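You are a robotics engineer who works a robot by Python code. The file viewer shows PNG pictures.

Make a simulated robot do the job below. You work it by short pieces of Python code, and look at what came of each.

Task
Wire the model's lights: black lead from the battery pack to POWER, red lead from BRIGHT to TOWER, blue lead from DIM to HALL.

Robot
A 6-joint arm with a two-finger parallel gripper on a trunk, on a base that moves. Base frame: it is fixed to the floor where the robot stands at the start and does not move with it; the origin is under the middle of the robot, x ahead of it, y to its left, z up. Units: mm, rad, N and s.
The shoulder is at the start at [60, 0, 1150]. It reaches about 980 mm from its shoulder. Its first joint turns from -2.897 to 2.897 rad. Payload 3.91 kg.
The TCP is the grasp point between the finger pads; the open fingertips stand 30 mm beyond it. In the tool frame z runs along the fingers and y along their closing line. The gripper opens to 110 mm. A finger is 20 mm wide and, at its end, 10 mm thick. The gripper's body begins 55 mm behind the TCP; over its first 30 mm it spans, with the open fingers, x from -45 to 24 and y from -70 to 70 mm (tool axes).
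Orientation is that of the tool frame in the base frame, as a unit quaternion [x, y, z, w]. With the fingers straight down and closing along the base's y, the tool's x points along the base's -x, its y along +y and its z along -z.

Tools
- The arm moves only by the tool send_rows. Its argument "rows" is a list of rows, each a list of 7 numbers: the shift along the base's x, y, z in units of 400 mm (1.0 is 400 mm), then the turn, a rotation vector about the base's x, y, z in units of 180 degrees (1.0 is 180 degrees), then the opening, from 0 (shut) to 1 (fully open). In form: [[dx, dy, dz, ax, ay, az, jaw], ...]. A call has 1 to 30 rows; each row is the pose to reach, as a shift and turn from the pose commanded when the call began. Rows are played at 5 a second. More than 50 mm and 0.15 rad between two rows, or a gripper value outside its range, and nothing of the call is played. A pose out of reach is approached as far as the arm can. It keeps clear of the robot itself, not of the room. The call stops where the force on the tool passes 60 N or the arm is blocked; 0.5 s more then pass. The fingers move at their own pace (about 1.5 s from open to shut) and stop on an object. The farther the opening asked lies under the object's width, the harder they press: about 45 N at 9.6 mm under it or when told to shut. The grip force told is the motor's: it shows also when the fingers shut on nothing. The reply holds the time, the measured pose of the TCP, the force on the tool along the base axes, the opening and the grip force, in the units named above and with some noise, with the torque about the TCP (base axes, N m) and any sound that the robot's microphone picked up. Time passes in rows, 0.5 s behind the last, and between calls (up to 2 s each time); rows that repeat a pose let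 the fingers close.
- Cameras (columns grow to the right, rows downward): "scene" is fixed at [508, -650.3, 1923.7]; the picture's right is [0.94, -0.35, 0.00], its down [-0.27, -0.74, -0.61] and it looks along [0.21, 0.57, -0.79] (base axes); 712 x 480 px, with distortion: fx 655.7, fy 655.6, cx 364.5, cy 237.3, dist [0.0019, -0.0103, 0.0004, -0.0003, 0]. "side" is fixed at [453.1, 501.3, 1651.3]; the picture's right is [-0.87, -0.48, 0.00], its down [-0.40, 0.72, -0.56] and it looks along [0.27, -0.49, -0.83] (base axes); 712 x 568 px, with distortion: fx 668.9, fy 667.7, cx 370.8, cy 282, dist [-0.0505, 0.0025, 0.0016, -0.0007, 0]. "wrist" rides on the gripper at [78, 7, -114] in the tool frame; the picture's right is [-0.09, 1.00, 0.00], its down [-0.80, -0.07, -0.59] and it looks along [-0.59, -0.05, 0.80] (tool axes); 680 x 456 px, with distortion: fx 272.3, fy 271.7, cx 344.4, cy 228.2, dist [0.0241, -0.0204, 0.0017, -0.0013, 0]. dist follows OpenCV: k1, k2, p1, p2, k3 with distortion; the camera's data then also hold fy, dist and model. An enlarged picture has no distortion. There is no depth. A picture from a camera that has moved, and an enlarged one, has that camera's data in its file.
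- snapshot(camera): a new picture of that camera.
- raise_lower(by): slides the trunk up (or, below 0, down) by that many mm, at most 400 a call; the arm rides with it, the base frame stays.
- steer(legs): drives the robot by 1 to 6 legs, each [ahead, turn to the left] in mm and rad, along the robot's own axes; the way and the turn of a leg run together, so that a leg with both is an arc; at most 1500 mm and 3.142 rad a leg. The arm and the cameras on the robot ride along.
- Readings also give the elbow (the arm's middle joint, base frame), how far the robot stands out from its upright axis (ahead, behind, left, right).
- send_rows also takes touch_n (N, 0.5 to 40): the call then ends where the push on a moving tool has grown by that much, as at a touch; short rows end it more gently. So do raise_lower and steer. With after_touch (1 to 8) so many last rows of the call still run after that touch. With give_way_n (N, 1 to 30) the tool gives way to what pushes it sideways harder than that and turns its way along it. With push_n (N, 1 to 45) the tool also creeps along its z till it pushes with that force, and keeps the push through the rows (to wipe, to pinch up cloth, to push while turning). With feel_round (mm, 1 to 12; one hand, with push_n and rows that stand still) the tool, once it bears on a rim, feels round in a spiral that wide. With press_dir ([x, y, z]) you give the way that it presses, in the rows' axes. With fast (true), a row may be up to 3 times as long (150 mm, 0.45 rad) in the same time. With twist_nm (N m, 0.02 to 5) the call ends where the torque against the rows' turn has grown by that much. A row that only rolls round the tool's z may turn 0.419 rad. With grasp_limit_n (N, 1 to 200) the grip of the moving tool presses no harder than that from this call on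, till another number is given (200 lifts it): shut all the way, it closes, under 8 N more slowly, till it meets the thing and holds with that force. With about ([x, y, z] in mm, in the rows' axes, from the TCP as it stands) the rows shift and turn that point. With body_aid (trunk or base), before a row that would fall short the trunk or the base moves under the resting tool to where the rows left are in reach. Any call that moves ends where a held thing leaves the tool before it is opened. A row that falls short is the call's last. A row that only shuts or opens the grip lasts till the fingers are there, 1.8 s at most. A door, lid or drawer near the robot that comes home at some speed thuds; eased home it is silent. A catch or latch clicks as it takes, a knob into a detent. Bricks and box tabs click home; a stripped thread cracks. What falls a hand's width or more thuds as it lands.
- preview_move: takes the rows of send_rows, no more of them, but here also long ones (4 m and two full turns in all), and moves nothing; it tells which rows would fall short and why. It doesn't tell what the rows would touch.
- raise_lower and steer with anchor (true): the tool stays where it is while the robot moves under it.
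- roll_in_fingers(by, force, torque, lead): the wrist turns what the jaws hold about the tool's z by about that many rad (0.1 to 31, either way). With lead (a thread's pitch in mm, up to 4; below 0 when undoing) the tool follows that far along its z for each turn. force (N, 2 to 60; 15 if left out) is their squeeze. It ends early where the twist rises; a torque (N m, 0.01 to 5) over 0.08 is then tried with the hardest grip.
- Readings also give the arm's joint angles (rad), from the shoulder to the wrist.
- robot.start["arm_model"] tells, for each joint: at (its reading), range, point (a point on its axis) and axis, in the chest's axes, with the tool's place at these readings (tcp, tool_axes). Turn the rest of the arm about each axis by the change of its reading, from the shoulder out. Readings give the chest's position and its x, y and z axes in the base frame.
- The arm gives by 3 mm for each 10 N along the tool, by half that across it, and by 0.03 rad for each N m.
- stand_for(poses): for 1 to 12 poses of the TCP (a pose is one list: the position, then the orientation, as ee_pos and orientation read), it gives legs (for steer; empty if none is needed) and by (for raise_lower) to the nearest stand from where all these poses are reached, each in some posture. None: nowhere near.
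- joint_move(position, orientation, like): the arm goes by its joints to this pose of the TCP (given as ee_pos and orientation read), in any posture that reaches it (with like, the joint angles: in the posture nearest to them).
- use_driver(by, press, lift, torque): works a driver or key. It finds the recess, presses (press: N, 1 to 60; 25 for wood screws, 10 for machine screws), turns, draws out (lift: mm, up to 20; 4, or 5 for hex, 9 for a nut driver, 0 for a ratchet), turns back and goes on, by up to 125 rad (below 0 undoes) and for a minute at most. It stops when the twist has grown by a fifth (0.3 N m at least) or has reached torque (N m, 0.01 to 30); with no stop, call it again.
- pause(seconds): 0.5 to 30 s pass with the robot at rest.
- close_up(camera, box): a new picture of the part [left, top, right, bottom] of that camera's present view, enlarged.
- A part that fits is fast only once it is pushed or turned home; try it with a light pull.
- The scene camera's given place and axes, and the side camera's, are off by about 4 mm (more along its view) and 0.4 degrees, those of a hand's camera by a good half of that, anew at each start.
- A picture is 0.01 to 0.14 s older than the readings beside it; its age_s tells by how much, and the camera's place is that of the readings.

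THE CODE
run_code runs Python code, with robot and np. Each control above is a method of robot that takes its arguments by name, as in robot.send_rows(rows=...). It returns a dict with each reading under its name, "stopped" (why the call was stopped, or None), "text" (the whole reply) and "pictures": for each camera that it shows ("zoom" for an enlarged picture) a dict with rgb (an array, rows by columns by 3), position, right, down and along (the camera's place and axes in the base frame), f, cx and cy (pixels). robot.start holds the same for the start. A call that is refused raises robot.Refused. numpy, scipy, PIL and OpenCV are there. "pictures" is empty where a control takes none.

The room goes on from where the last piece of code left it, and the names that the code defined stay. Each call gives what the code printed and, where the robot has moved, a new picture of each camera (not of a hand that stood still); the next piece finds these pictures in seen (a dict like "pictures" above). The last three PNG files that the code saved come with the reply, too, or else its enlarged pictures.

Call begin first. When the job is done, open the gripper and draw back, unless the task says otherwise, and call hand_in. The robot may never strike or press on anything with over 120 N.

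Request:
begin()

```text
The code runs in /workdir/runs/start0.
clock: 0.0
ee_pos: [446.4, -136.2, 1194.9]
orientation: [0.0, 1.0, 0.0, 0.0]
ft_force: [0.0, -0.4, -0.5]
moment: [0.01, -0.01, -0.01]
grip_width: 110.2
gripper_force: 0.1
joint angles: [0.339, 0.075, 0.0, 2.002, 0.0, 1.063, -0.339]
elbow: [124.0, -23.6, 1544.0]
trunk travel left (down, up): [-575.0, 35.0]
robot x, y, heading: [2.1, 3.1, 0.001]
stands out: [499.0, 260.0, 263.0, 263.0]
chest position: [-0.4, -0.8, 1150.6]
chest axes: [[1.0, 0.0, -0.0001], [0.0, 1.0, 0.0], [0.0001, 0.0, 1.0]]
at 0 s; pictures: scene, wrist, side
```

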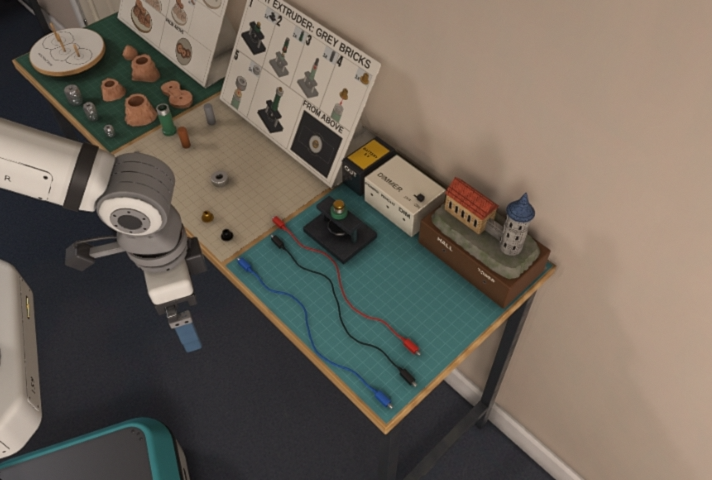

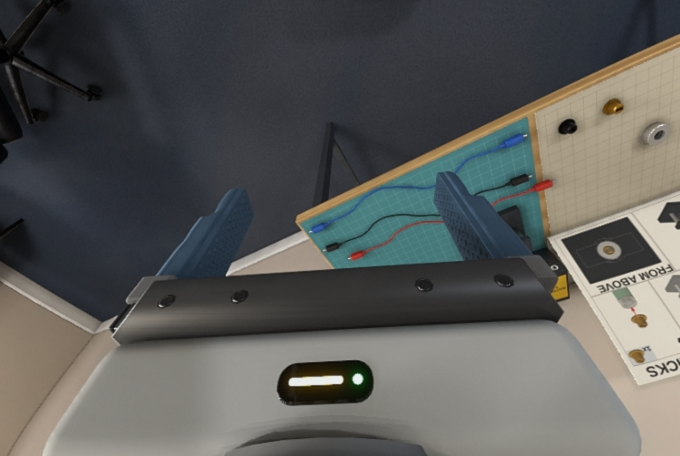

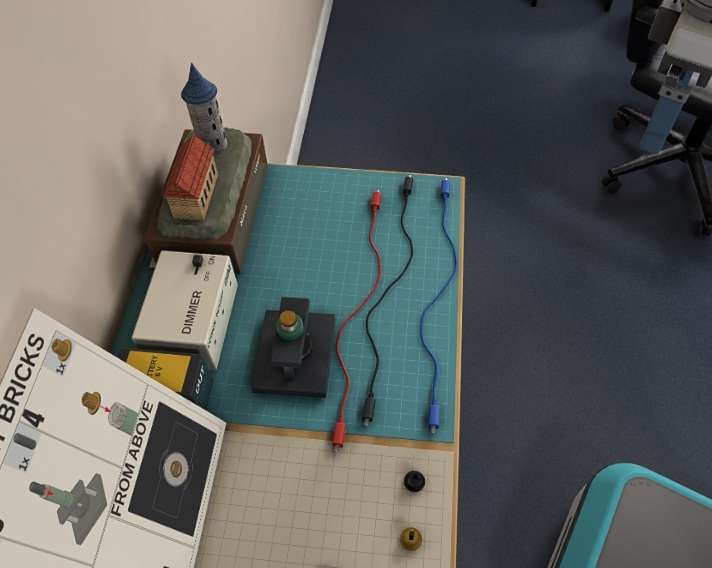

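```python
import json
print({k:v for k,v in robot.start.items() if k not in('pictures',)})
from PIL import Image
def cu(cam,box,name):
    r=robot.close_up(camera=cam,box=box)
    p=r['pictures']['zoom']
    Image.fromarray(p['rgb']).save(name)
    print({k:v for k,v in p.items() if k!='rgb'},p['rgb'].shape)
    return p
z1=cu('scene',[330,130,450,250],'z1.png')
z2=cu('scene',[410,170,570,320],'z2.png')
z3=cu('scene',[220,190,440,420],'z3.png')
```

```text
{'stopped': None, 'text': 'clock: 0.0\nee_pos: [446.4, -136.2, 1194.9]\norientation: [0.0, 1.0, 0.0, 0.0]\nft_force: [0.0, -0.4, -0.5]\nmoment: [0.01, -0.01, -0.01]\ngrip_width: 110.2\ngripper_force: 0.1\njoint angles: [0.339, 0.075, 0.0, 2.002, 0.0, 1.063, -0.339]\nelbow: [124.0, -23.6, 1544.0]\ntrunk travel left (down, up): [-575.0, 35.0]\nrobot x, y, heading: [2.1, 3.1, 0.001]\nstands out: [499.0, 260.0, 263.0, 263.0]\nchest position: [-0.4, -0.8, 1150.6]\nchest axes: [[1.0, 0.0, -0.0001], [0.0, 1.0, 0.0], [0.0001, 0.0, 1.0]]', 'clock': 0.0, 'ee_pos': [446.4, -136.2, 1194.9], 'orientation': [0.0, 1.0, 0.0, 0.0], 'ft_force': [0.0, -0.4, -0.5], 'moment': [0.01, -0.01, -0.01], 'grip_width': 110.2, 'gripper_force': 0.1, 'joint angles': [0.339, 0.075, 0.0, 2.002, 0.0, 1.063, -0.339], 'elbow': [124.0, -23.6, 1544.0], 'trunk travel left (down, up)': [-575.0, 35.0], 'robot x, y, heading': [2.1, 3.1, 0.001], 'stands out': [499.0, 260.0, 263.0, 263.0], 'chest position': [-0.4, -0.8, 1150.6], 'chest axes': [[1.0, 0.0, -0.0001], [0.0, 1.0, 0.0], [0.0001, 0.0, 1.0]], 'arm_model': {'at': [0.33807, 0.07575, 0.0, 2.00242, -0.00017, 1.06343, -0.33807], 'range': [[-2.86234, 2.86234], [-1.46608, 2.05949], [0.0, 0.0], [0.03491, 2.56563], [-2.86234, 2.86234], [-2.00713, 2.00713], [-3.00197, 3.00197]], 'point': [[59.9, 0.0, -159.8], [59.9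, 0.0, 0.2], [68.5, -3.0, 119.8], [124.0, -22.6, 396.2], [238.9, -63.0, 371.7], [446.4, -135.9, 249.5], [446.4, -135.9, 179.5]], 'axis': [[0.0001, 0.0, -1.0], [0.3317, 0.9434, 0.0], [0.0, 0.0, 0.0], [0.3317, 0.9434, 0.0], [0.8246, -0.29, -0.4858], [0.3317, 0.9434, -0.0001], [0.0001, -0.0001, -1.0]], 'slides': [False, False, False, False, False, False, False], 'tcp': [446.4, -135.9, 44.5], 'tool_axes': [[-1.0, 0.0001, -0.0001], [0.0001, 1.0, -0.0001], [0.0001, -0.0001, -1.0]]}}
{'position': array([ 508. , -650.3, 1923.7]), 'right': array([ 0.9376, -0.3477,  0.    ]), 'down': array([-0.2748, -0.741 , -0.6127]), 'along': array([ 0.213 ,  0.5745, -0.7903]), 'f': 2627.7, 'cx': 253.6, 'cy': 429.9, 'age_s': 0.038} (481, 712, 3)
{'position': array([ 508. , -650.3, 1923.7]), 'right': array([ 0.9376, -0.3477,  0.    ]), 'down': array([-0.2748, -0.741 , -0.6127]), 'along': array([ 0.213 ,  0.5745, -0.7903]), 'f': 2101.8, 'cx': -46.4, 'cy': 215.7, 'age_s': 0.038} (481, 712, 3)
{'position': array([ 508. , -650.3, 1923.7]), 'right': array([ 0.9376, -0.3477,  0.    ]), 'down': array([-0.2748, -0.741 , -0.6127]), 'along': array([ 0.213 ,  0.5745, -0.7903]), 'f': 1371.5, 'cx': 428.0, 'cy': 98.9, 'age_s': 0.038} (481, 712, 3)
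at 0 s; pictures: z1.png, z2.png, z3.png
```

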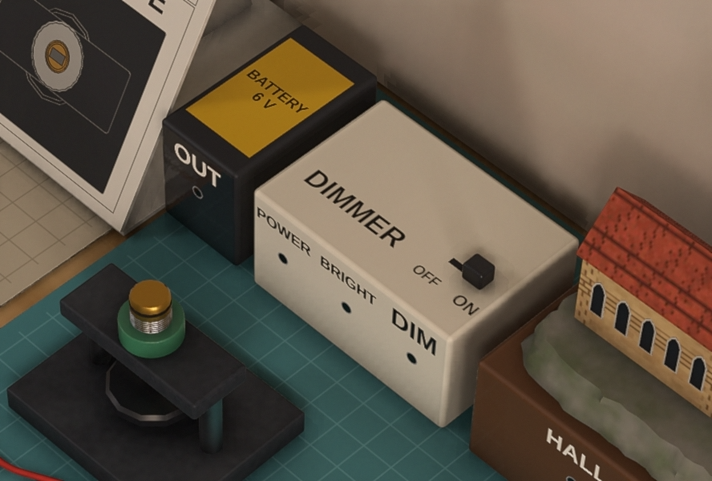

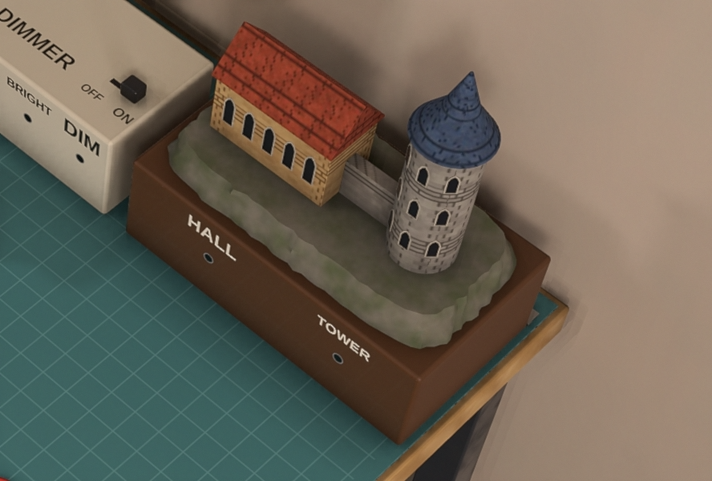

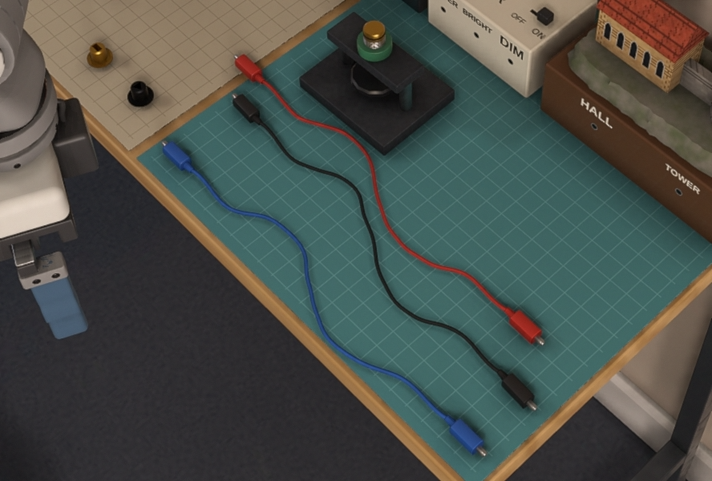

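```python
z4=cu('side',[340,160,470,240],'z1.png')
z5=cu('side',[310,380,470,470],'z2.png')
z6=cu('side',[140,220,360,440],'z3.png')
```

```text
{'position': array([ 453.1,  501.3, 1651.3]), 'right': array([-0.8748, -0.4845,  0.    ]), 'down': array([-0.4001,  0.7224, -0.564 ]), 'along': array([ 0.2733, -0.4934, -0.8258]), 'f': 3651.2, 'cx': 168.1, 'cy': 735.1, 'age_s': 0.05} (571, 712, 3)
{'position': array([ 453.1,  501.3, 1651.3]), 'right': array([-0.8748, -0.4845,  0.    ]), 'down': array([-0.4001,  0.7224, -0.564 ]), 'along': array([ 0.2733, -0.4934, -0.8258]), 'f': 2964.4, 'cx': 270.0, 'cy': -351.3, 'age_s': 0.05} (571, 712, 3)
{'position': array([ 453.1,  501.3, 1651.3]), 'right': array([-0.8748, -0.4845,  0.    ]), 'down': array([-0.4001,  0.7224, -0.564 ]), 'along': array([ 0.2733, -0.4934, -0.8258]), 'f': 1720.4, 'cx': 668.7, 'cy': 161.1, 'age_s': 0.05} (571, 712, 3)
at 0 s; pictures: z1.png, z2.png, z3.png
```

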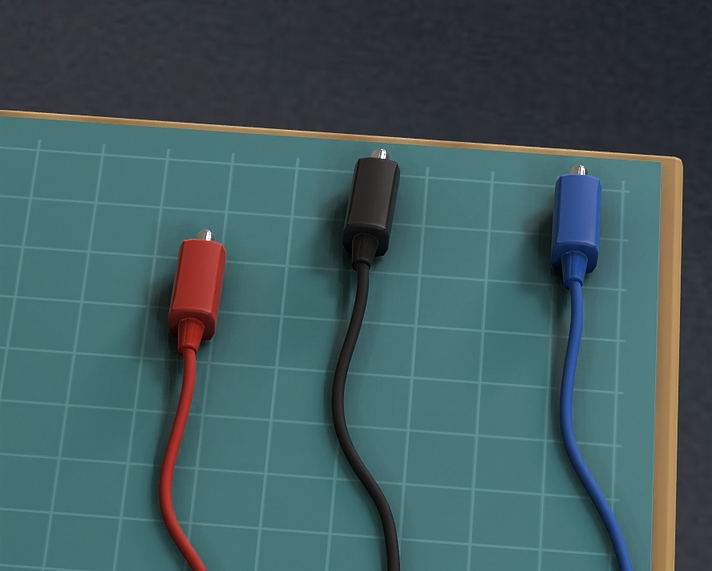

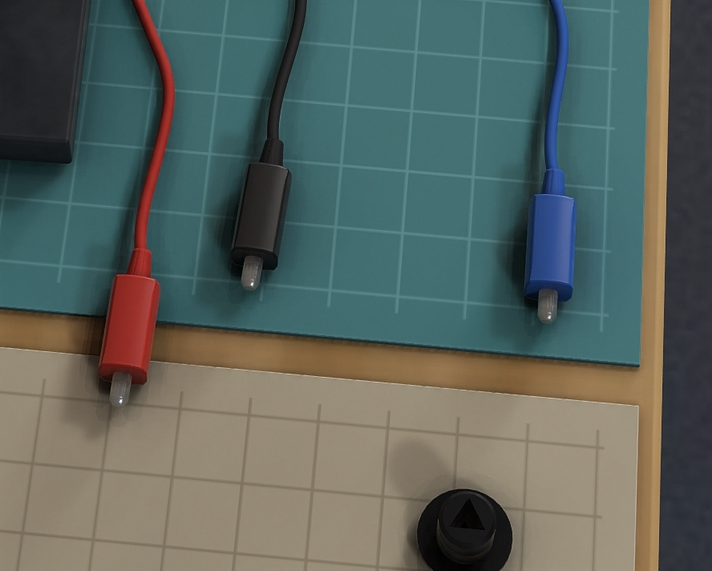

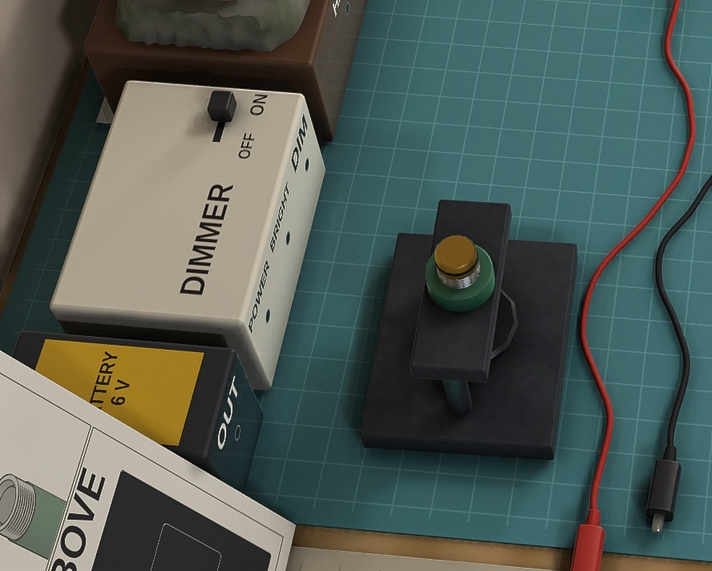

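```python
import cv2
np.set_printoptions(precision=1,suppress=True)
def ray(p,uv):
    u,v=uv
    if p.get('dist') is not None:
        K=np.array([[p['f'],0,p['cx']],[0,p.get('fy',p['f']),p['cy']],[0,0,1]])
        x,y=cv2.undistortPoints(np.array([[[u,v]]],float),K,np.array(p['dist'],float))[0,0]
    else:
        x=(u-p['cx'])/p['f'];y=(v-p['cy'])/p['f']
    d=x*np.array(p['right'])+y*np.array(p['down'])+np.array(p['along'])
    return np.array(p['position'],float),d/np.linalg.norm(d)
def tri(*obs):
    A=np.zeros((3,3));b=np.zeros(3);R=[]
    for p,uv in obs:
        o,d=ray(p,uv);M=np.eye(3)-np.outer(d,d);A+=M;b+=M@o;R.append((o,M))
    X=np.linalg.solve(A,b)
    return X,[round(float(np.linalg.norm(M@(X-o))),1) for o,M in R]
def onz(p,uv,z):
    o,d=ray(p,uv);return o+d*(z-o[2])/d[2]
def proj(p,X):
    X=np.atleast_2d(np.array(X,float))-p['position']
    c=np.stack([X@p['right'],X@p['down'],X@p['along']],1)
    K=np.array([[p['f'],0,p['cx']],[0,p.get('fy',p['f']),p['cy']],[0,0,1]])
    d=np.array(p['dist'],float) if p.get('dist') is not None else np.zeros(5)
    return cv2.projectPoints(c,np.zeros(3),np.zeros(3),K,d)[0][:,0]
S0=robot.start['pictures']
print({k:v for k,v in S0['wrist'].items() if k!='rgb'})
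for n,a,b in [('OUT',(z1,(197,192)),(z6,(237,433))),('POWER',(z1,(283,259)),(z6,(268,316))),('BRIGHT',(z1,(346,307)),(z6,(288,239))),('DIM',(z1,(411,358)),(z6,(307,164))),('HALL',(z2,(208,258)),(z6,(348,8))),
 ('goldtop',(z1,(149,294)),(z6,(457,253))),
 ('dimTL',(z1,(256,190)),(z6,(246,337))),('dimTR',(z1,(452,338)),(z6,(301,95))),('dimBR',(z1,(443,427)),(z6,(326,168))),
 ('red tipA',(z3,(236,57)),(z5,(119,404))),('blk tipA',(z3,(234,94)),(z5,(251,288))),('blue tipA',(z3,(163,141)),(z5,(547,322))),
 ('red tipB',(z3,(545,344)),(z4,(206,231))),('blk tipB',(z3,(536,408)),(z4,(381,150))),('blue tipB',(z3,(487,455)),(z4,(580,167))),
 ('red backA',(z3,(264,82)),(z5,(142,250))),('blk backA',(z3,(261,123)),(z5,(274,141))),('blue backA',(z3,(190,169)),(z5,(554,170))),
 ('red backB',(z3,(508,310)),(z4,(190,350))),('blk backB',(z3,(501,372)),(z4,(363,264))),('blue backB',(z3,(450,418)),(z4,(575,284))),
 ('corner',(S0['scene'],(385,429)),(S0['side'],(464,177))),
 ]:
    print(n,*tri(a,b))
```

```text
{'position': array([ 368.3, -130.8, 1307.6]), 'right': array([ 0.1,  1. , -0. ]), 'down': array([ 0.8, -0.1,  0.6]), 'along': array([ 0.6, -0.1, -0.8]), 'f': 272.3, 'cx': 344.4, 'cy': 228.2, 'fy': 271.7, 'dist': array([ 0., -0.,  0., -0.,  0.]), 'model': 'radial', 'age_s': 0.036}
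OUT [820.3 281.1 869.3] [0.0, 0.0]
POWER [847.1 219.6 868.6] [0.2, 0.2]
BRIGHT [866.1 176.4 868.7] [0.4, 0.4]
DIM [885.1 132.1 869.2] [0.1, 0.1]
HALL [929.6  29.7 868.8] [0.3, 0.3]
goldtop [755.9 169.  931.7] [0.4, 0.4]
dimTL [838.4 244.9 897.6] [3.3, 3.3]
dimTR [897.1 112.2 902.2] [0.7, 0.7]
dimBR [895.9 110.9 830.9] [0.8, 0.8]
red tipA [635.1 261.4 834.4] [0.1, 0.1]
blk tipA [619.5 213.6 836.4] [0.7, 0.7]
blue tipA [539.3 181.3 836.5] [0.2, 0.2]
red tipB [ 802.4 -151.5  835.1] [0.6, 0.6]
blk tipB [ 771.  -205.2  836.3] [0.4, 0.4]
blue tipB [ 715.9 -229.4  834.9] [0.8, 0.8]
red backA [652.7 218.6 835.8] [0.2, 0.2]
blk backA [635.6 169.6 836. ] [0.1, 0.1]
blue backA [556.8 138.5 838.3] [1.0, 1.0]
red backB [ 784.6 -108.7  834.9] [0.9, 0.9]
blk backB [ 755.7 -162.9  834.7] [0.8, 0.8]
blue backB [ 698.2 -187.3  833.7] [1.5, 1.5]
corner [ 692.6 -256.5  824.2] [0.9, 0.9]
at 0 s; pictures: none, as the robot has not moved
```

```python
P=np.array([[820.3,281.1],[847.1,219.6],[866.1,176.4],[885.1,132.1],[929.6,29.7]])
d=np.linalg.svd(P-P.mean(0))[2][0]; 
if d[1]<0:d=-d
TH=np.arctan2(-d[0],d[1]);print(np.degrees(TH))
RT=np.array([[np.cos(TH),-np.sin(TH),0],[np.sin(TH),np.cos(TH),0],[0,0,1]])
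def T(X): return np.array(X,float)@RT   # base -> table
def B(X): return np.array(X,float)@RT.T # table -> base
def ona(p,uv,a):
    o,d=ray(p,uv);o=T(o);d=T(d);return o+d*(a-o[0])/d[0]
sc,sd=S0['scene'],S0['side']
for n,X in zip(['OUT','POWER','BRIGHT','DIM','HALL'],P): print(n,T([*X,869]))
print('TOWER',ona(z2,(338,358),864.3),'HALL',ona(z2,(208,258),864.3))
for n,a,b in [('tower tip',(sc,(526,193)),(sd,(192,63))),('poster BR',(z1,(122,233)),(z6,(296,523))),('poster TR',(sc,(381,66)),(sd,(35,308))),
 ('plate FR top',(z3,(385,141)),(z6,(577,245))),('plate BR top',(z1,(303,415)),(z6,(398,234))),('plate FL top',(z1,(8,395)),(z6,(553,447))),
 ('bar BL',(z1,(112,264)),(z6,(411,367))),('bar FL',(z1,(61,299)),(z6,(487,372))),('bar FR',(z1,(196,405)),(z6,(510,205))),('bar BR',(z1,(248,365)),(z6,(440,201))),
 ('roof L',(sc,(455,177)),(sd,(163,194))),('roof R',(sc,(496,206)),(sd,(192,134))),('switch',(z1,(479,264)),(z6,(221,100)))]:
    X,e=tri(a,b);print(n,T(X),e)
for n,X in dict(redA=[635.1,261.4,834.4],blkA=[619.5,213.6,836.4],bluA=[539.3,181.3,836.5],redB=[802.4,-151.5,835.1],blkB=[771,-205.2,836.3],bluB=[715.9,-229.4,834.9],corner=[692.6,-256.5,824.2]).items(): print(n,T(X))
print('chair',onz(sd,(685,140),100),onz(sd,(612,182),30),onz(sd,(700,225),30))
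print('cams',T(sc['position']),T(sd['position']))
z7=cu('side',[140,50,290,280],'z1.png')
z8=cu('side',[0,290,260,568],'z2.png')
z9=cu('scene',[290,180,390,270],'z3.png')
```

```text
23.491174657284894
OUT [864.4 -69.2 869. ]
POWER [ 864.4 -136.3  869. ]
BRIGHT [ 864.6 -183.5  869. ]
DIM [ 864.4 -231.7  869. ]
HALL [ 864.4 -343.3  869. ]
TOWER [ 864.3 -448.4  870.2] HALL [ 864.3 -343.5  869.4]
tower tip [ 929.4 -448.3 1076.4] [0.2, 0.2]
poster BR [834.4 -39.  834.6] [0.3, 0.3]
poster TR [ 983.2  -39.1 1089.3] [0.9, 0.9]
plate FR top [ 714.7 -206.6  850.3] [2.6, 2.6]
plate BR top [ 811.8 -206.3  844.8] [0.3, 0.3]
plate FL top [709.9 -88.5 843.2] [0.2, 0.2]
bar BL [778.1 -97.8 901. ] [0.1, 0.1]
bar FL [741.5 -98.3 902.5] [1.1, 1.1]
bar FR [ 744.7 -196.   901.3] [1.1, 1.1]
bar BR [ 781.3 -195.1  900.9] [1.0, 1.0]
roof L [ 945.5 -288.   984.3] [3.0, 3.0]
roof R [ 933.6 -395.6  994.6] [0.2, 0.2]
switch [ 904.3 -237.6  915.8] [0.6, 0.6]
redA [686.7 -13.4 834.4]
blkA [653.3 -51.  836.4]
bluA [566.9 -48.7 836.5]
redB [ 675.5 -458.8  835.1]
blkB [ 625.3 -495.5  836.3]
bluB [ 565.1 -495.8  834.9]
corner [ 533.  -511.3  824.2]
chair [  326.4 -1440.3   100. ] [  487.1 -1204.5    30. ] [  184.7 -1164.6    30. ]
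cams [ 206.7 -798.9 1923.7] [ 615.4  279.1 1651.3]
{'position': array([ 453.1,  501.3, 1651.3]), 'right': array([-0.9, -0.5,  0. ]), 'down': array([-0.4,  0.7, -0.6]), 'along': array([ 0.3, -0.5, -0.8]), 'f': 1633.6, 'cx': 740.0, 'cy': 575.6, 'age_s': 0.05} (571, 712, 3)
{'position': array([ 453.1,  501.3, 1651.3]), 'right': array([-0.9, -0.5,  0. ]), 'down': array([-0.4,  0.7, -0.6]), 'along': array([ 0.3, -0.5, -0.8]), 'f': 1340.0, 'cx': 765.7, 'cy': -15.7, 'age_s': 0.05} (571, 712, 3)
{'position': array([ 508. , -650.3, 1923.7]), 'right': array([ 0.9, -0.3,  0. ]), 'down': array([-0.3, -0.7, -0.6]), 'along': array([ 0.2,  0.6, -0.8]), 'f': 3504.4, 'cx': 486.8, 'cy': 306.3, 'age_s': 0.038} (481, 712, 3)
at 0 s; pictures: z1.png, z2.png, z3.png
```

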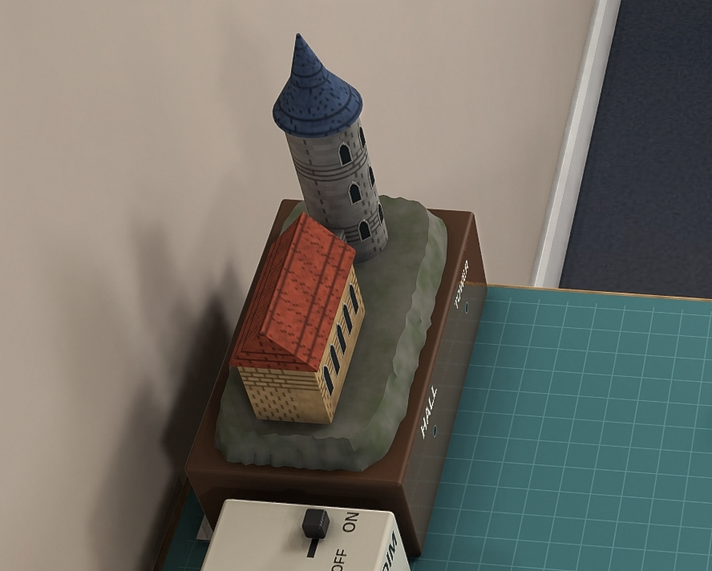

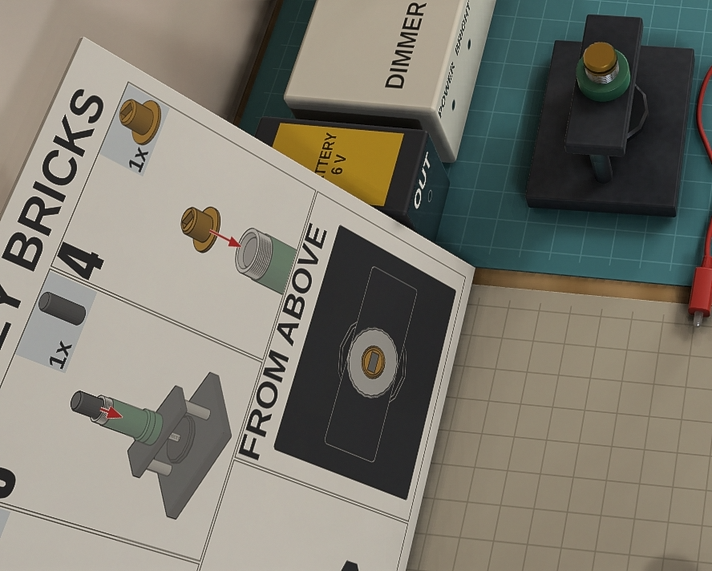

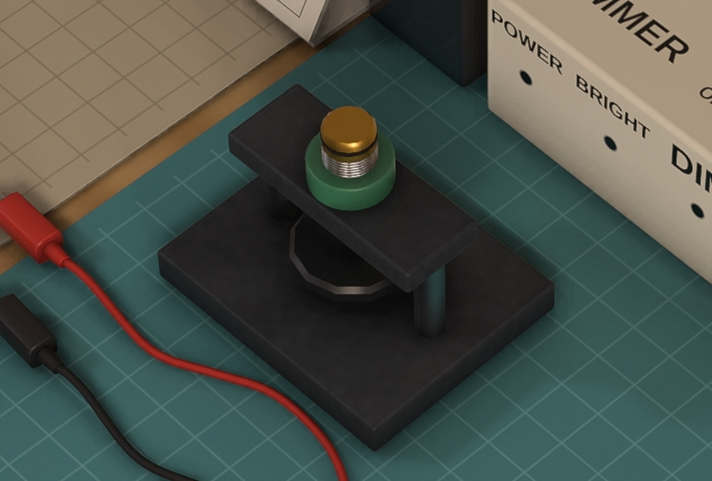

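```python
tg=B([150,-260,0]);print(tg)
dx,dy=tg[0]-2.1,tg[1]-3.1
h=np.arctan2(dy,dx)
r=robot.steer(legs=[[0,float(h)],[float(np.hypot(dx,dy)),0],[0,float(TH-h)]])
print(r['text'])
```

```text
[ 241.2 -178.7    0. ]
clock: 7.5
ee_pos: [709.1, -137.0, 1192.9]
orientation: [-0.206, 0.979, 0.0, 0.0]
ft_force: [-0.4, 1.0, -0.3]
moment: [-0.03, 0.01, -0.01]
grip_width: 110.2
gripper_force: 0.1
joint angles: [0.337, 0.075, 0.0, 2.004, 0.002, 1.063, -0.339]
elbow: [365.9, -165.8, 1543.4]
trunk travel left (down, up): [-575.0, 35.0]
robot x, y, heading: [246.7, -192.0, 0.418]
stands out: [500.0, 260.0, 263.0, 263.0]
chest position: [245.1, -193.0, 1150.0]
chest axes: [[0.9151, 0.4031, -0.0007], [-0.4031, 0.9151, 0.0001], [0.0007, 0.0002, 1.0]]
at 8 s; pictures: scene, wrist, side
```

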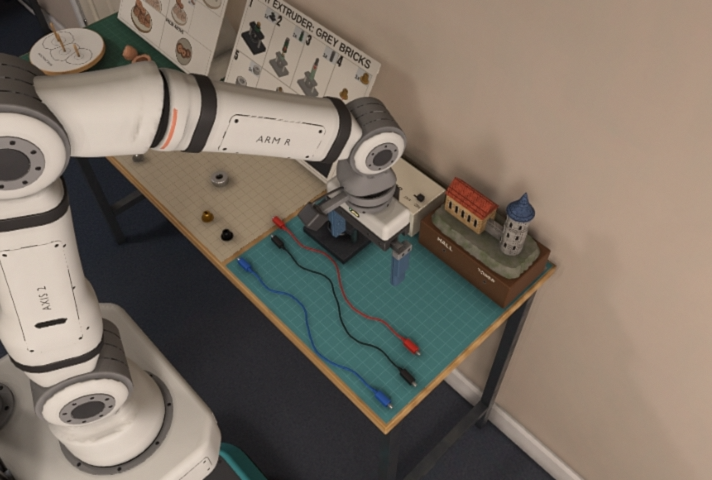

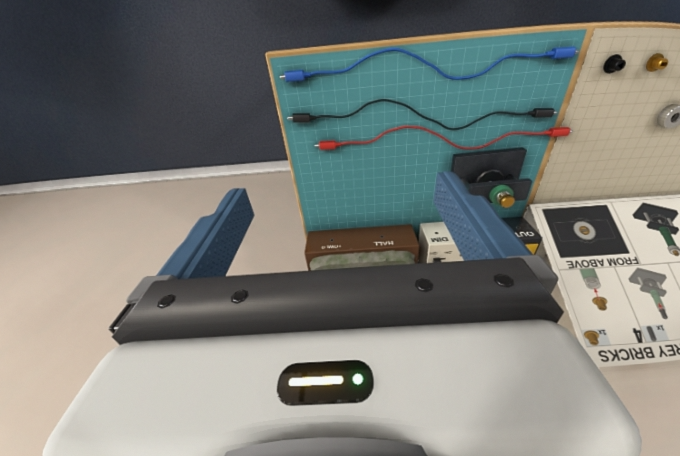

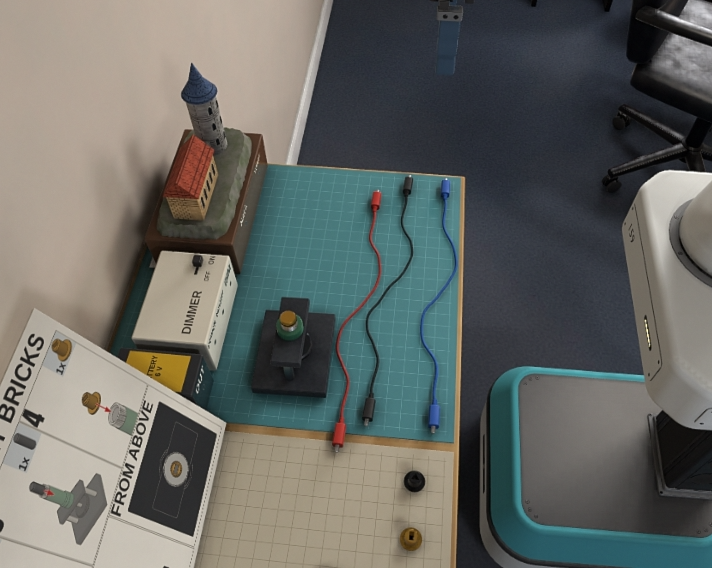

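```python
from scipy.spatial.transform import Rotation as Ro
R0=np.diag([-1.,1,-1])
def ori(yaw=0,tilt=0,roll=0):
    return Ro.from_euler('z',yaw,degrees=True).as_matrix()@Ro.from_euler('x',roll,degrees=True).as_matrix()@Ro.from_euler('y',-tilt,degrees=True).as_matrix()@R0
st={'r':r,'jaw':1.0}
def pose(r=None):
    r=r or st['r']
    return T(r['ee_pos']), RT.T@Ro.from_quat(r['orientation']).as_matrix()
def ang(R):
    e=Ro.from_matrix(R@R0).as_euler('ZXY',degrees=True);return np.array([e[0],-e[2],e[1]])
def show(r=None):
    r=r or st['r'];p,R=pose(r)
    print('tcp',p,'yaw/tilt/roll',ang(R),'F',T(r['ft_force']),'M',np.round(T(r['moment']),2).tolist(),'w',r['grip_width'],'gf',r['gripper_force'],'stop',r['stopped'])
    ex=[l for l in r['text'].split('\n') if not any(l.startswith(k) for k in ('clock','ee_pos','orientation','ft_force','moment','grip_width','gripper_force','joint angles','elbow','trunk','robot x','stands','chest'))]
    if ex:print('   ',ex)
def send(rows,**k):
    r=robot.send_rows(rows=[[float(x) for x in w] for w in rows],**k);st['r']=r;return r
def mkrows(dp,rv,jaw,step,astep,hold):
    n=int(max(1,np.ceil(np.linalg.norm(dp)/step),np.ceil(np.linalg.norm(rv)/astep)))
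    rows=[[*(B(dp)*i/n/400),*(B(rv)*i/n/np.pi),jaw] for i in range(1,n+1)]
    return rows+[rows[-1]]*hold
def rel(dp,rv=(0,0,0),jaw=None,step=25,astep=0.1,hold=0,quiet=False,**k):
    if jaw is not None: st['jaw']=jaw
    rows=mkrows(np.array(dp,float),np.array(rv,float),st['jaw'],step,astep,hold)
    assert len(rows)<=30,len(rows)
    r=send(rows,**k)
    if not quiet or r['stopped']: show()
    return r
def go(p,R=None,**k):
    p0,Rc=pose()
    rv=np.zeros(3) if R is None else Ro.from_matrix(R@Rc.T).as_rotvec()
    return rel(np.array(p,float)-p0,rv,**k)
def snap(c): 
    r=robot.snapshot(camera=c);return r['pictures'][c]
def cu(cam,box,name=None):
    p=robot.close_up(camera=cam,box=[int(x) for x in box])['pictures']['zoom']
    if name: Image.fromarray(p['rgb']).save(name)
    return p
def cuat(cam,X,half,name=None):
    p=snap(cam);u,v=proj(p,B(X))[0];H,W=p['rgb'].shape[:2]
    hw=half;hh=half*H/W
    u=np.clip(u,hw,W-hw);v=np.clip(v,hh,H-hh)
    return cu(cam,[u-hw,v-hh,u+hw,v+hh],name)
cu('scene',[290,120,450,300],'z1.png')
show()
go([680,-330,1060],ori(0,10))
w1=snap('wrist')
```

```text
tcp [ 595.7 -408.3 1192.9] yaw/tilt/roll [ 0.3 -0.   0. ] F [ 0.   1.1 -0.3] M [-0.02, 0.02, -0.01] w 110.2 gf 0.1 stop None
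tcp [ 679.7 -331.1 1060.5] yaw/tilt/roll [ 0.2  9.9 -0.1] F [-0.2 -0.5  0.3] M [-0.01, 0.0, -0.03] w 110.2 gf 0.1 stop None
    ["joints allow a turn about the tool's z of: [3.142, -2.793]"]
at 10 s; pictures: scene, wrist, side, z1.png
```

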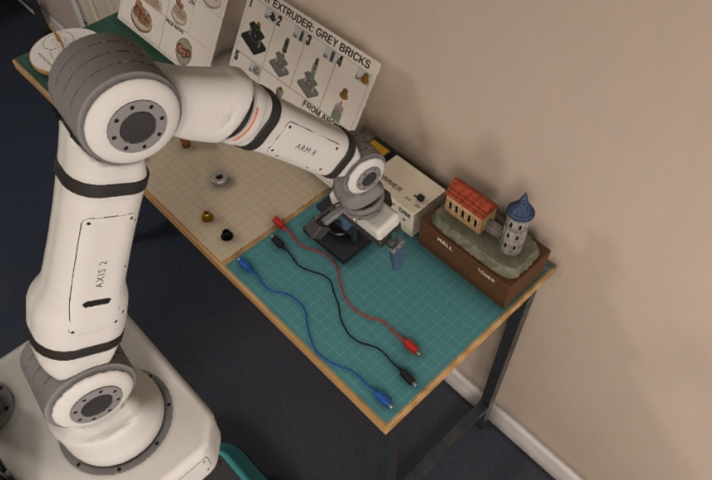

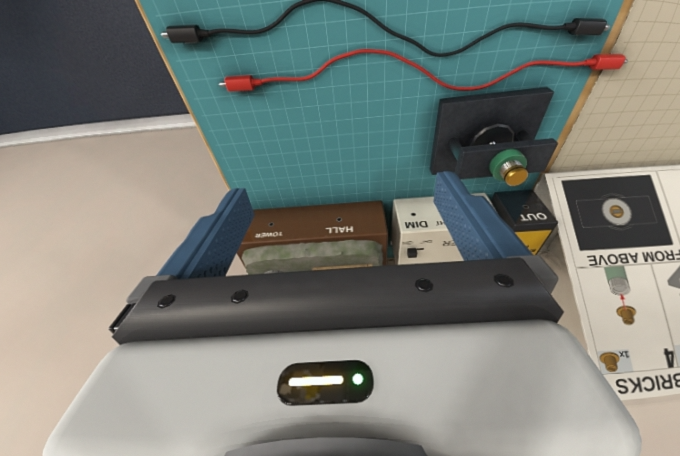

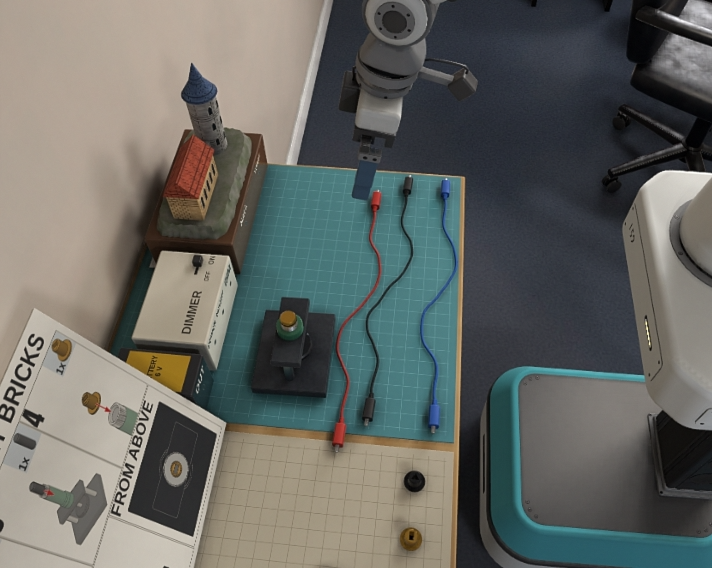

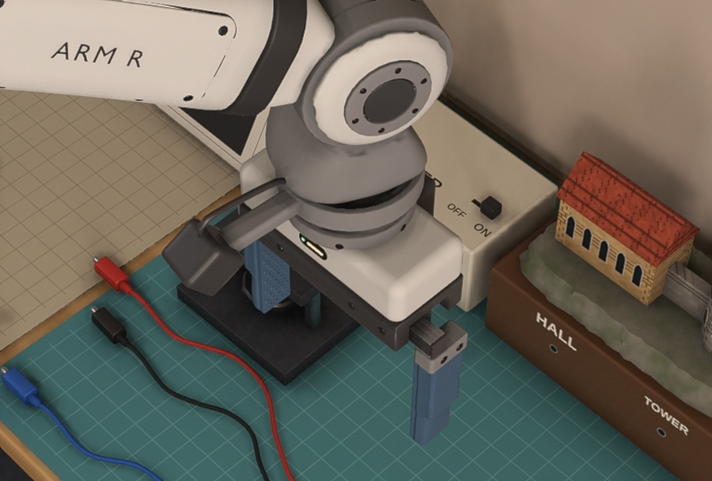

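```python
SK=dict(OUT=[864.4,-69.2,869],POWER=[864.4,-136.3,869],BRIGHT=[864.4,-183.5,869],DIM=[864.4,-231.7,869],HALL=[864.4,-343.3,869],TOWER=[864.4,-448.4,869.5])
go([770,-395,930],ori(0,30),hold=2)
wa=snap('wrist')
c1=cuat('wrist',SK['HALL'],57,'z1.png')
c2=cuat('wrist',SK['TOWER'],57,'z2.png')
print(proj(c1,B(SK['HALL'])),proj(c2,B(SK['TOWER'])),c1['f'],c1['rgb'].shape)
```

```text
tcp [ 770.6 -393.2  930.8] yaw/tilt/roll [-0.3 30.   0.1] F [ 0.3 -0.   0.4] M [0.01, -0.03, 0.0] w 110.2 gf 0.1 stop None
    ['mean force: [0.4, -0.08, 0.14]', "joints allow a turn about the tool's z of: [5.411, -0.698]"]
[[344.9 230.2]] [[338.8 231.6]] 1627.5 (455, 680, 3)
at 12 s; pictures: scene, wrist, side, z1.png, z2.png
```

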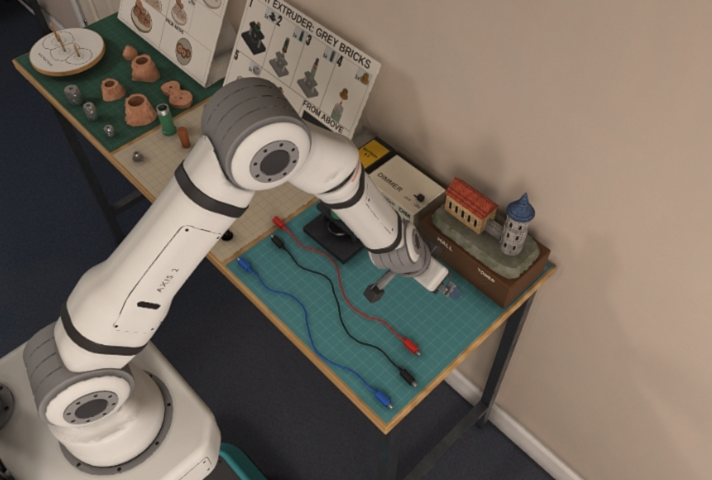

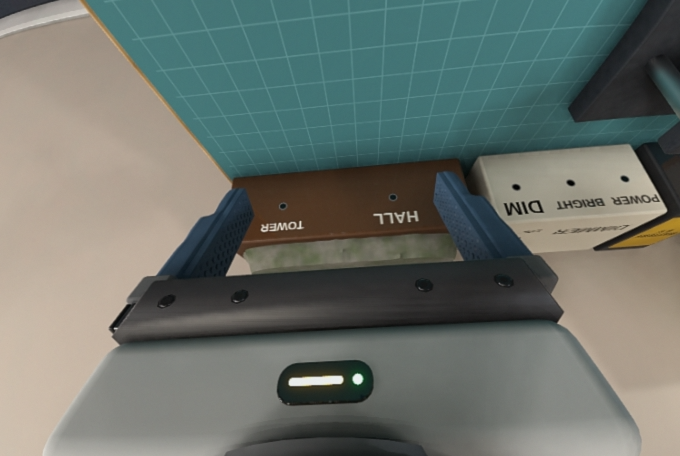

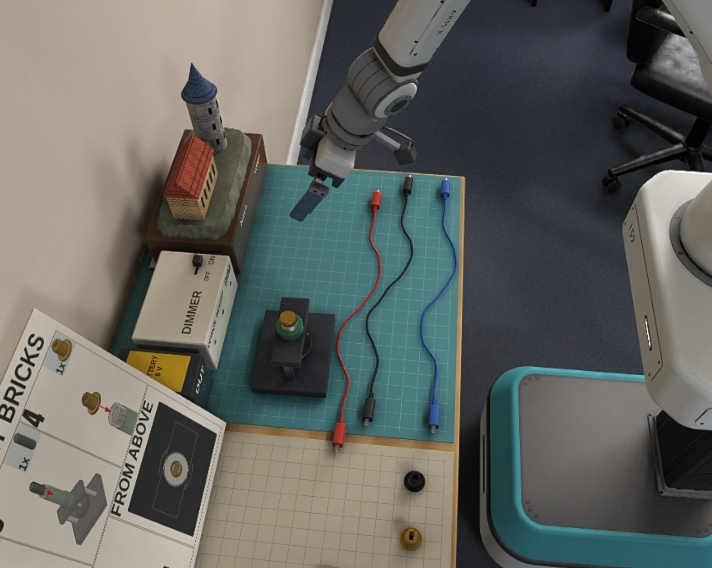

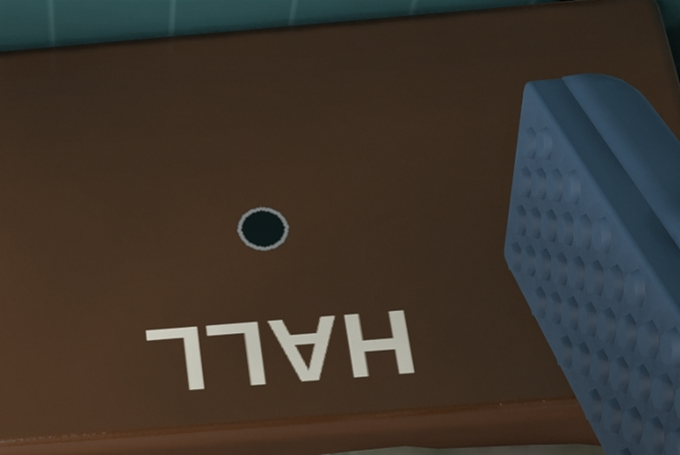

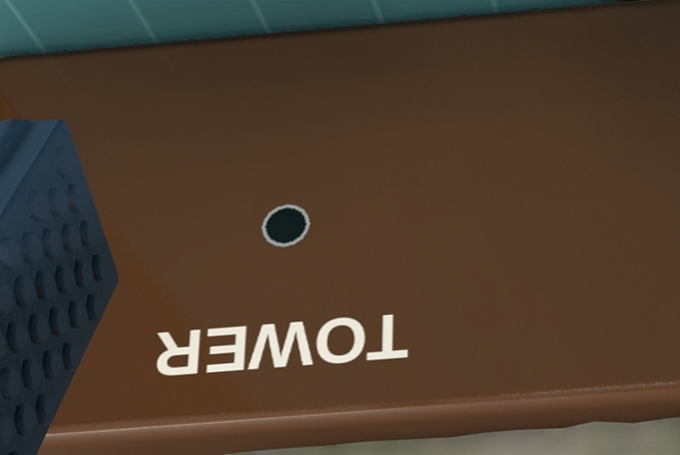

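```python
from scipy import ndimage as ni
def findhole(p,guess=None,rad=140):
    g=p['rgb'].astype(float);L=ni.gaussian_filter(g.mean(2),1.0)
    best=None
    H,W=L.shape
    if guess is None:guess=(W/2,H/2)
    cands=[]
    for th in (25,32,40,50,60,75):
        lab,n=ni.label(L<th)
        for i,s in enumerate(ni.find_objects(lab)):
            m=lab[s]==i+1;A=m.sum()
            if A<150 or A>5000:continue
            ys,xs=np.nonzero(m);ys=ys+s[0].start;xs=xs+s[1].start
            C=np.cov(xs,ys);fill=A/(4*np.pi*np.sqrt(np.linalg.det(C))+1e-9)
            ev=np.linalg.eigvalsh(C)
            c=np.array([xs.mean(),ys.mean()])
            if fill>0.97 and ev[1]/ev[0]<9 and np.linalg.norm(c-guess)<rad:cands.append((np.linalg.norm(c-guess),th,c,A))
    if not cands:return None
    d0=min(cands,key=lambda x:x[0])[2]
    cs=[c for c in cands if np.linalg.norm(c[2]-d0)<6]
    return max(cs,key=lambda x:x[3])[2]
OBS={k:[] for k in SK}
def look(names,off=(0,-10,0)):
    ims=[]
    for n in names:
        X=np.array(SK[n])+off
        c=cuat('wrist',X,57);g=proj(c,B(X))[0]
        h=findhole(c,g)
        im=c['rgb'].copy()
        if h is not None:
            OBS[n].append((c,h,pose()));cv2.drawMarker(im,tuple(int(round(x)) for x in h),(255,0,0),cv2.MARKER_CROSS,20,1)
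            print(n,h,ona(c,h,864.4))
        else: print(n,'none')
        ims.append(cv2.resize(im,(340,228)))
    return ims
def mosaic(ims,name,nc=3):
    ims=list(ims)
    while len(ims)%nc:ims.append(np.zeros_like(ims[0]))
    Image.fromarray(np.vstack([np.hstack(ims[i:i+nc]) for i in range(0,len(ims),nc)])).save(name)
ims=look(['TOWER','HALL','DIM','BRIGHT','POWER'])
go([790,-395,1000],ori(0,10),hold=2)
ims+=look(['TOWER','HALL','DIM','BRIGHT'])
mosaic(ims,'z1.png')
```

```text
TOWER [350.  219.2] [ 864.4 -457.   867.6]
HALL [328.3 222.1] [ 864.4 -355.5  867.5]
DIM [298.1 226.2] [ 864.4 -247.4  867.5]
BRIGHT [277.4 229.8] [ 864.4 -201.   867.5]
POWER [332.7 231.5] [ 864.4 -154.8  867.4]
tcp [ 772.  -392.7  934.8] yaw/tilt/roll [-0.2 28.8  0.4] F [-0.1  0.5  0.5] M [-0.02, 0.04, 0.02] w 110.2 gf 0.0 stop None
    ["out of reach, approached as far as the arm can: row 1 (row 1: the arm can't take that pose from this posture; short by 14.0 mm and 0.07 rad)", "joints allow a turn about the tool's z of: [5.236, -0.873]"]
TOWER [361.2 224.4] [ 864.4 -455.5  868.4]
HALL [335.  227.7] [ 864.4 -354.1  868.4]
DIM [309.3 231.2] [ 864.4 -246.   868.4]
BRIGHT [291.1 232.9] [ 864.4 -199.6  868.3]
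at 13 s; pictures: scene, wrist, side, z1.png
```

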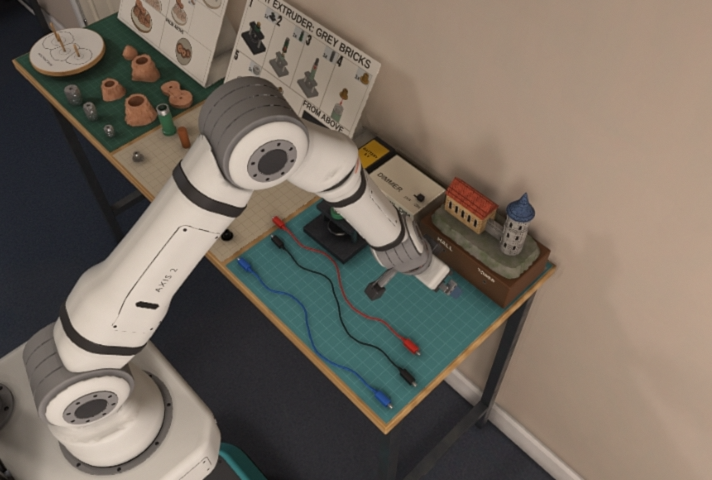

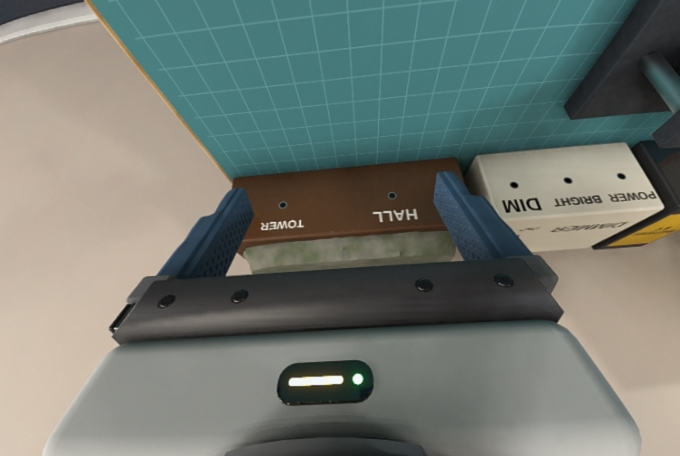

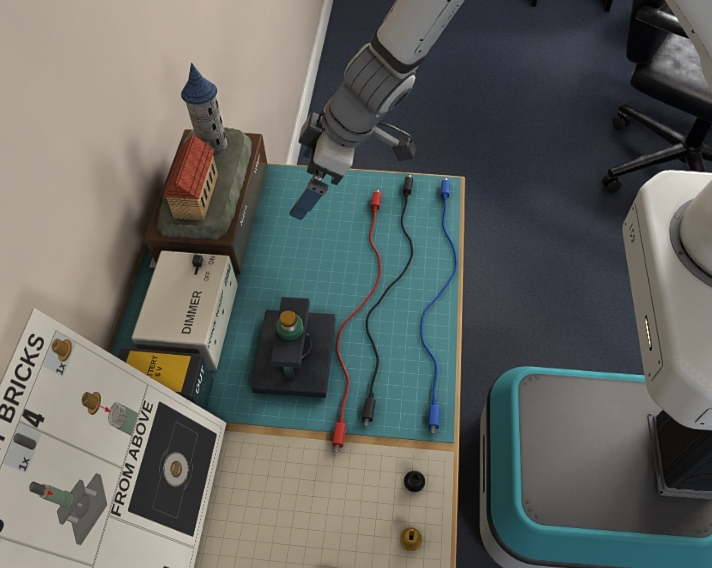

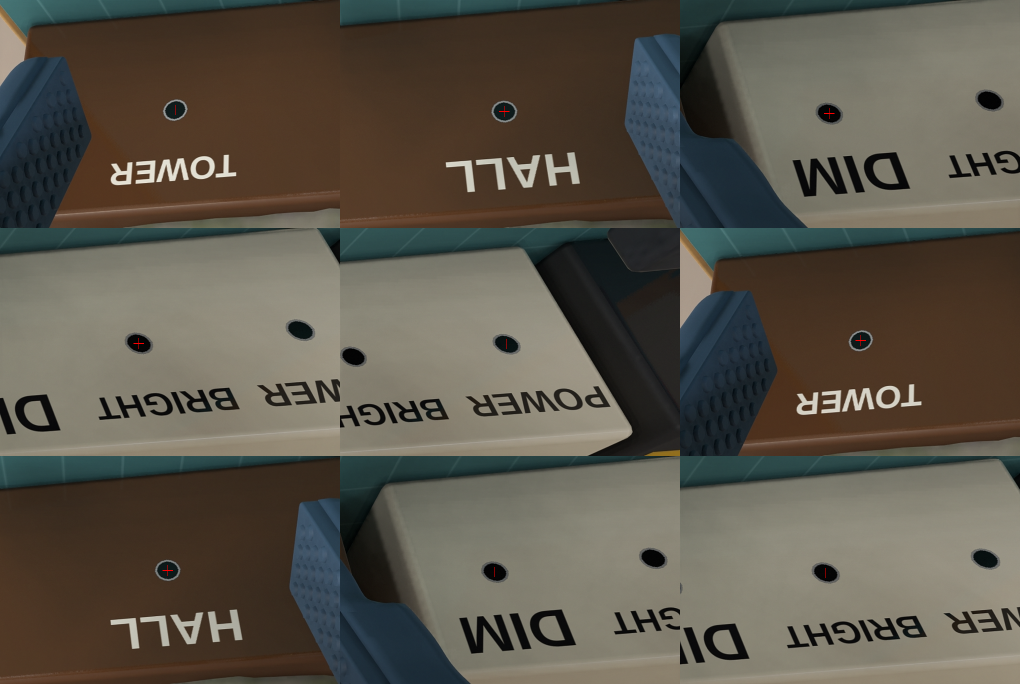

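```python
print(st['r']['text'])
p0,Rc=pose()
def prev(p,R):
    p0,Rc=pose();rv=Ro.from_matrix(R@Rc.T).as_rotvec()
    r=robot.preview_move(rows=[[float(x) for x in [*(B(np.array(p)-p0)/400),*(B(rv)/np.pi),st['jaw']]]]);print(r['text'])
prev([790,-395,1000],ori(0,10))
prev([720,-395,1020],ori(0,30))
```

```text
clock: 12.5
ee_pos: [864.5, -52.4, 934.8]
orientation: [-0.195, 0.949, 0.054, 0.243]
ft_force: [-0.3, 0.4, 0.5]
moment: [-0.03, 0.03, 0.02]
grip_width: 110.2
gripper_force: 0.0
joint angles: [0.255, 0.698, 0.0, 1.998, 1.897, 0.133, -2.114]
elbow: [583.4, -123.2, 1432.6]
out of reach, approached as far as the arm can: row 1 (row 1: the arm can't take that pose from this posture; short by 14.0 mm and 0.07 rad)
joints allow a turn about the tool's z of: [5.236, -0.873]
trunk travel left (down, up): [-575.0, 35.0]
robot x, y, heading: [246.7, -192.0, 0.418]
stands out: [646.0, 260.0, 263.0, 263.0]
chest position: [244.3, -193.7, 1149.7]
chest axes: [[0.915, 0.4034, -0.0001], [-0.4034, 0.915, 0.0], [0.0001, 0.0, 1.0]]
would fall short: row 1 (row 1: the arm can't take that pose from this posture; short by 65.0 mm and 0.314 rad; another posture of the arm reaches the last pose; with body_aid the robot looks for a place from which the rows are in reach)
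every row is in reach
at 13 s; pictures: scene, wrist, side
```

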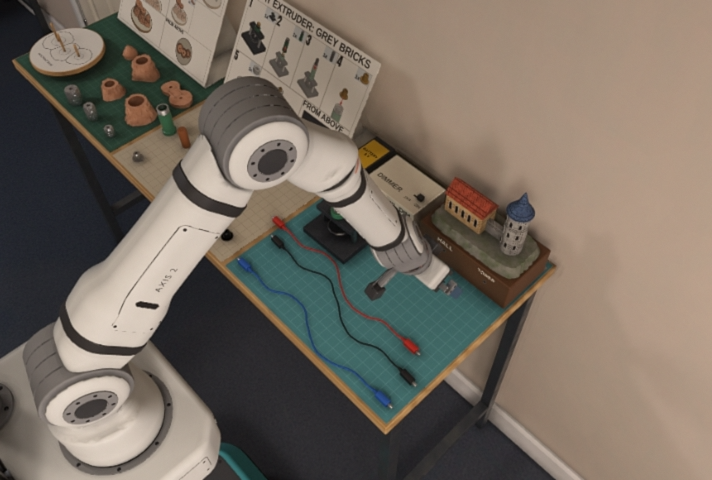

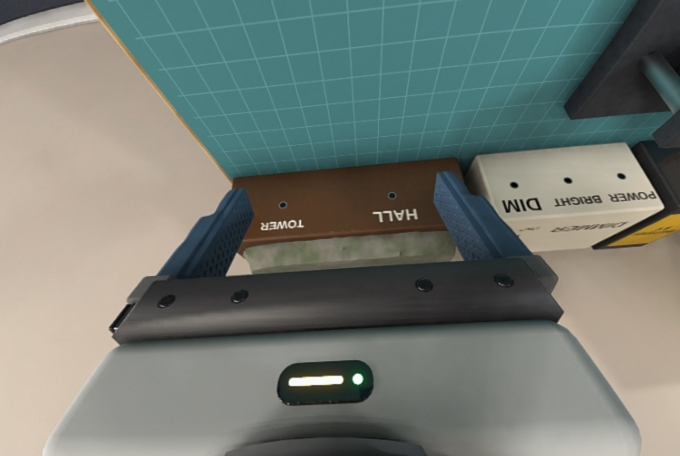

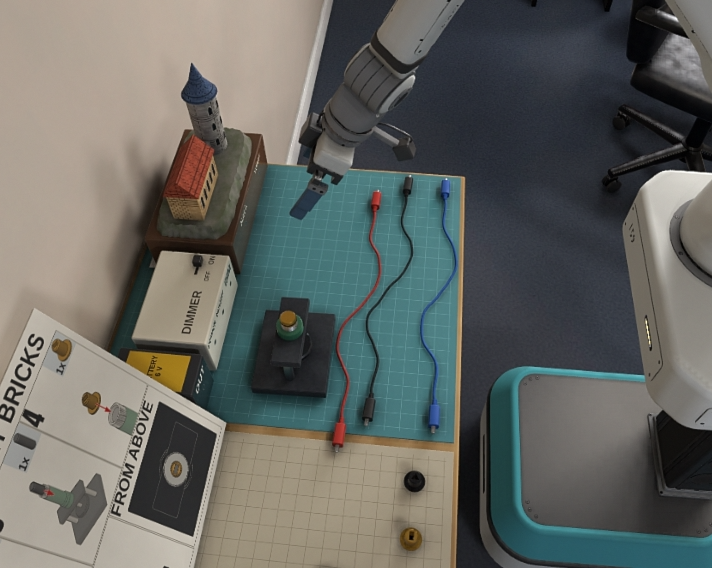

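```python
go([720,-395,1020],ori(0,30),step=12)
print(st['r']['joint angles'])
r=robot.raise_lower(by=-130,anchor=True);st['r']=r;show();print(r['joint angles'],r['chest position'])
prev([790,-395,1000],ori(0,10))
```

```text
tcp [ 716.4 -396.3 1020. ] yaw/tilt/roll [-0.2 29.6 -0.2] F [ 0.4  1.1 -1.2] M [0.01, 0.01, -0.03] w 110.2 gf 0.0 stop None
    ["joints allow a turn about the tool's z of: [4.712, -1.396]"]
[0.29, 0.436, 0.0, 2.164, 1.279, 0.141, -1.524]
tcp [ 716.5 -396.6 1020.5] yaw/tilt/roll [ 0.1 29.9 -0.2] F [ 0.3 -0.5  0.7] M [0.01, 0.03, 0.01] w 110.2 gf 0.0 stop None
[0.293, 0.199, 0.0, 2.061, 0.368, 0.4, -0.595] [244.2, -194.4, 1019.6]
every row is in reach
at 17 s; pictures: scene, wrist, side
```

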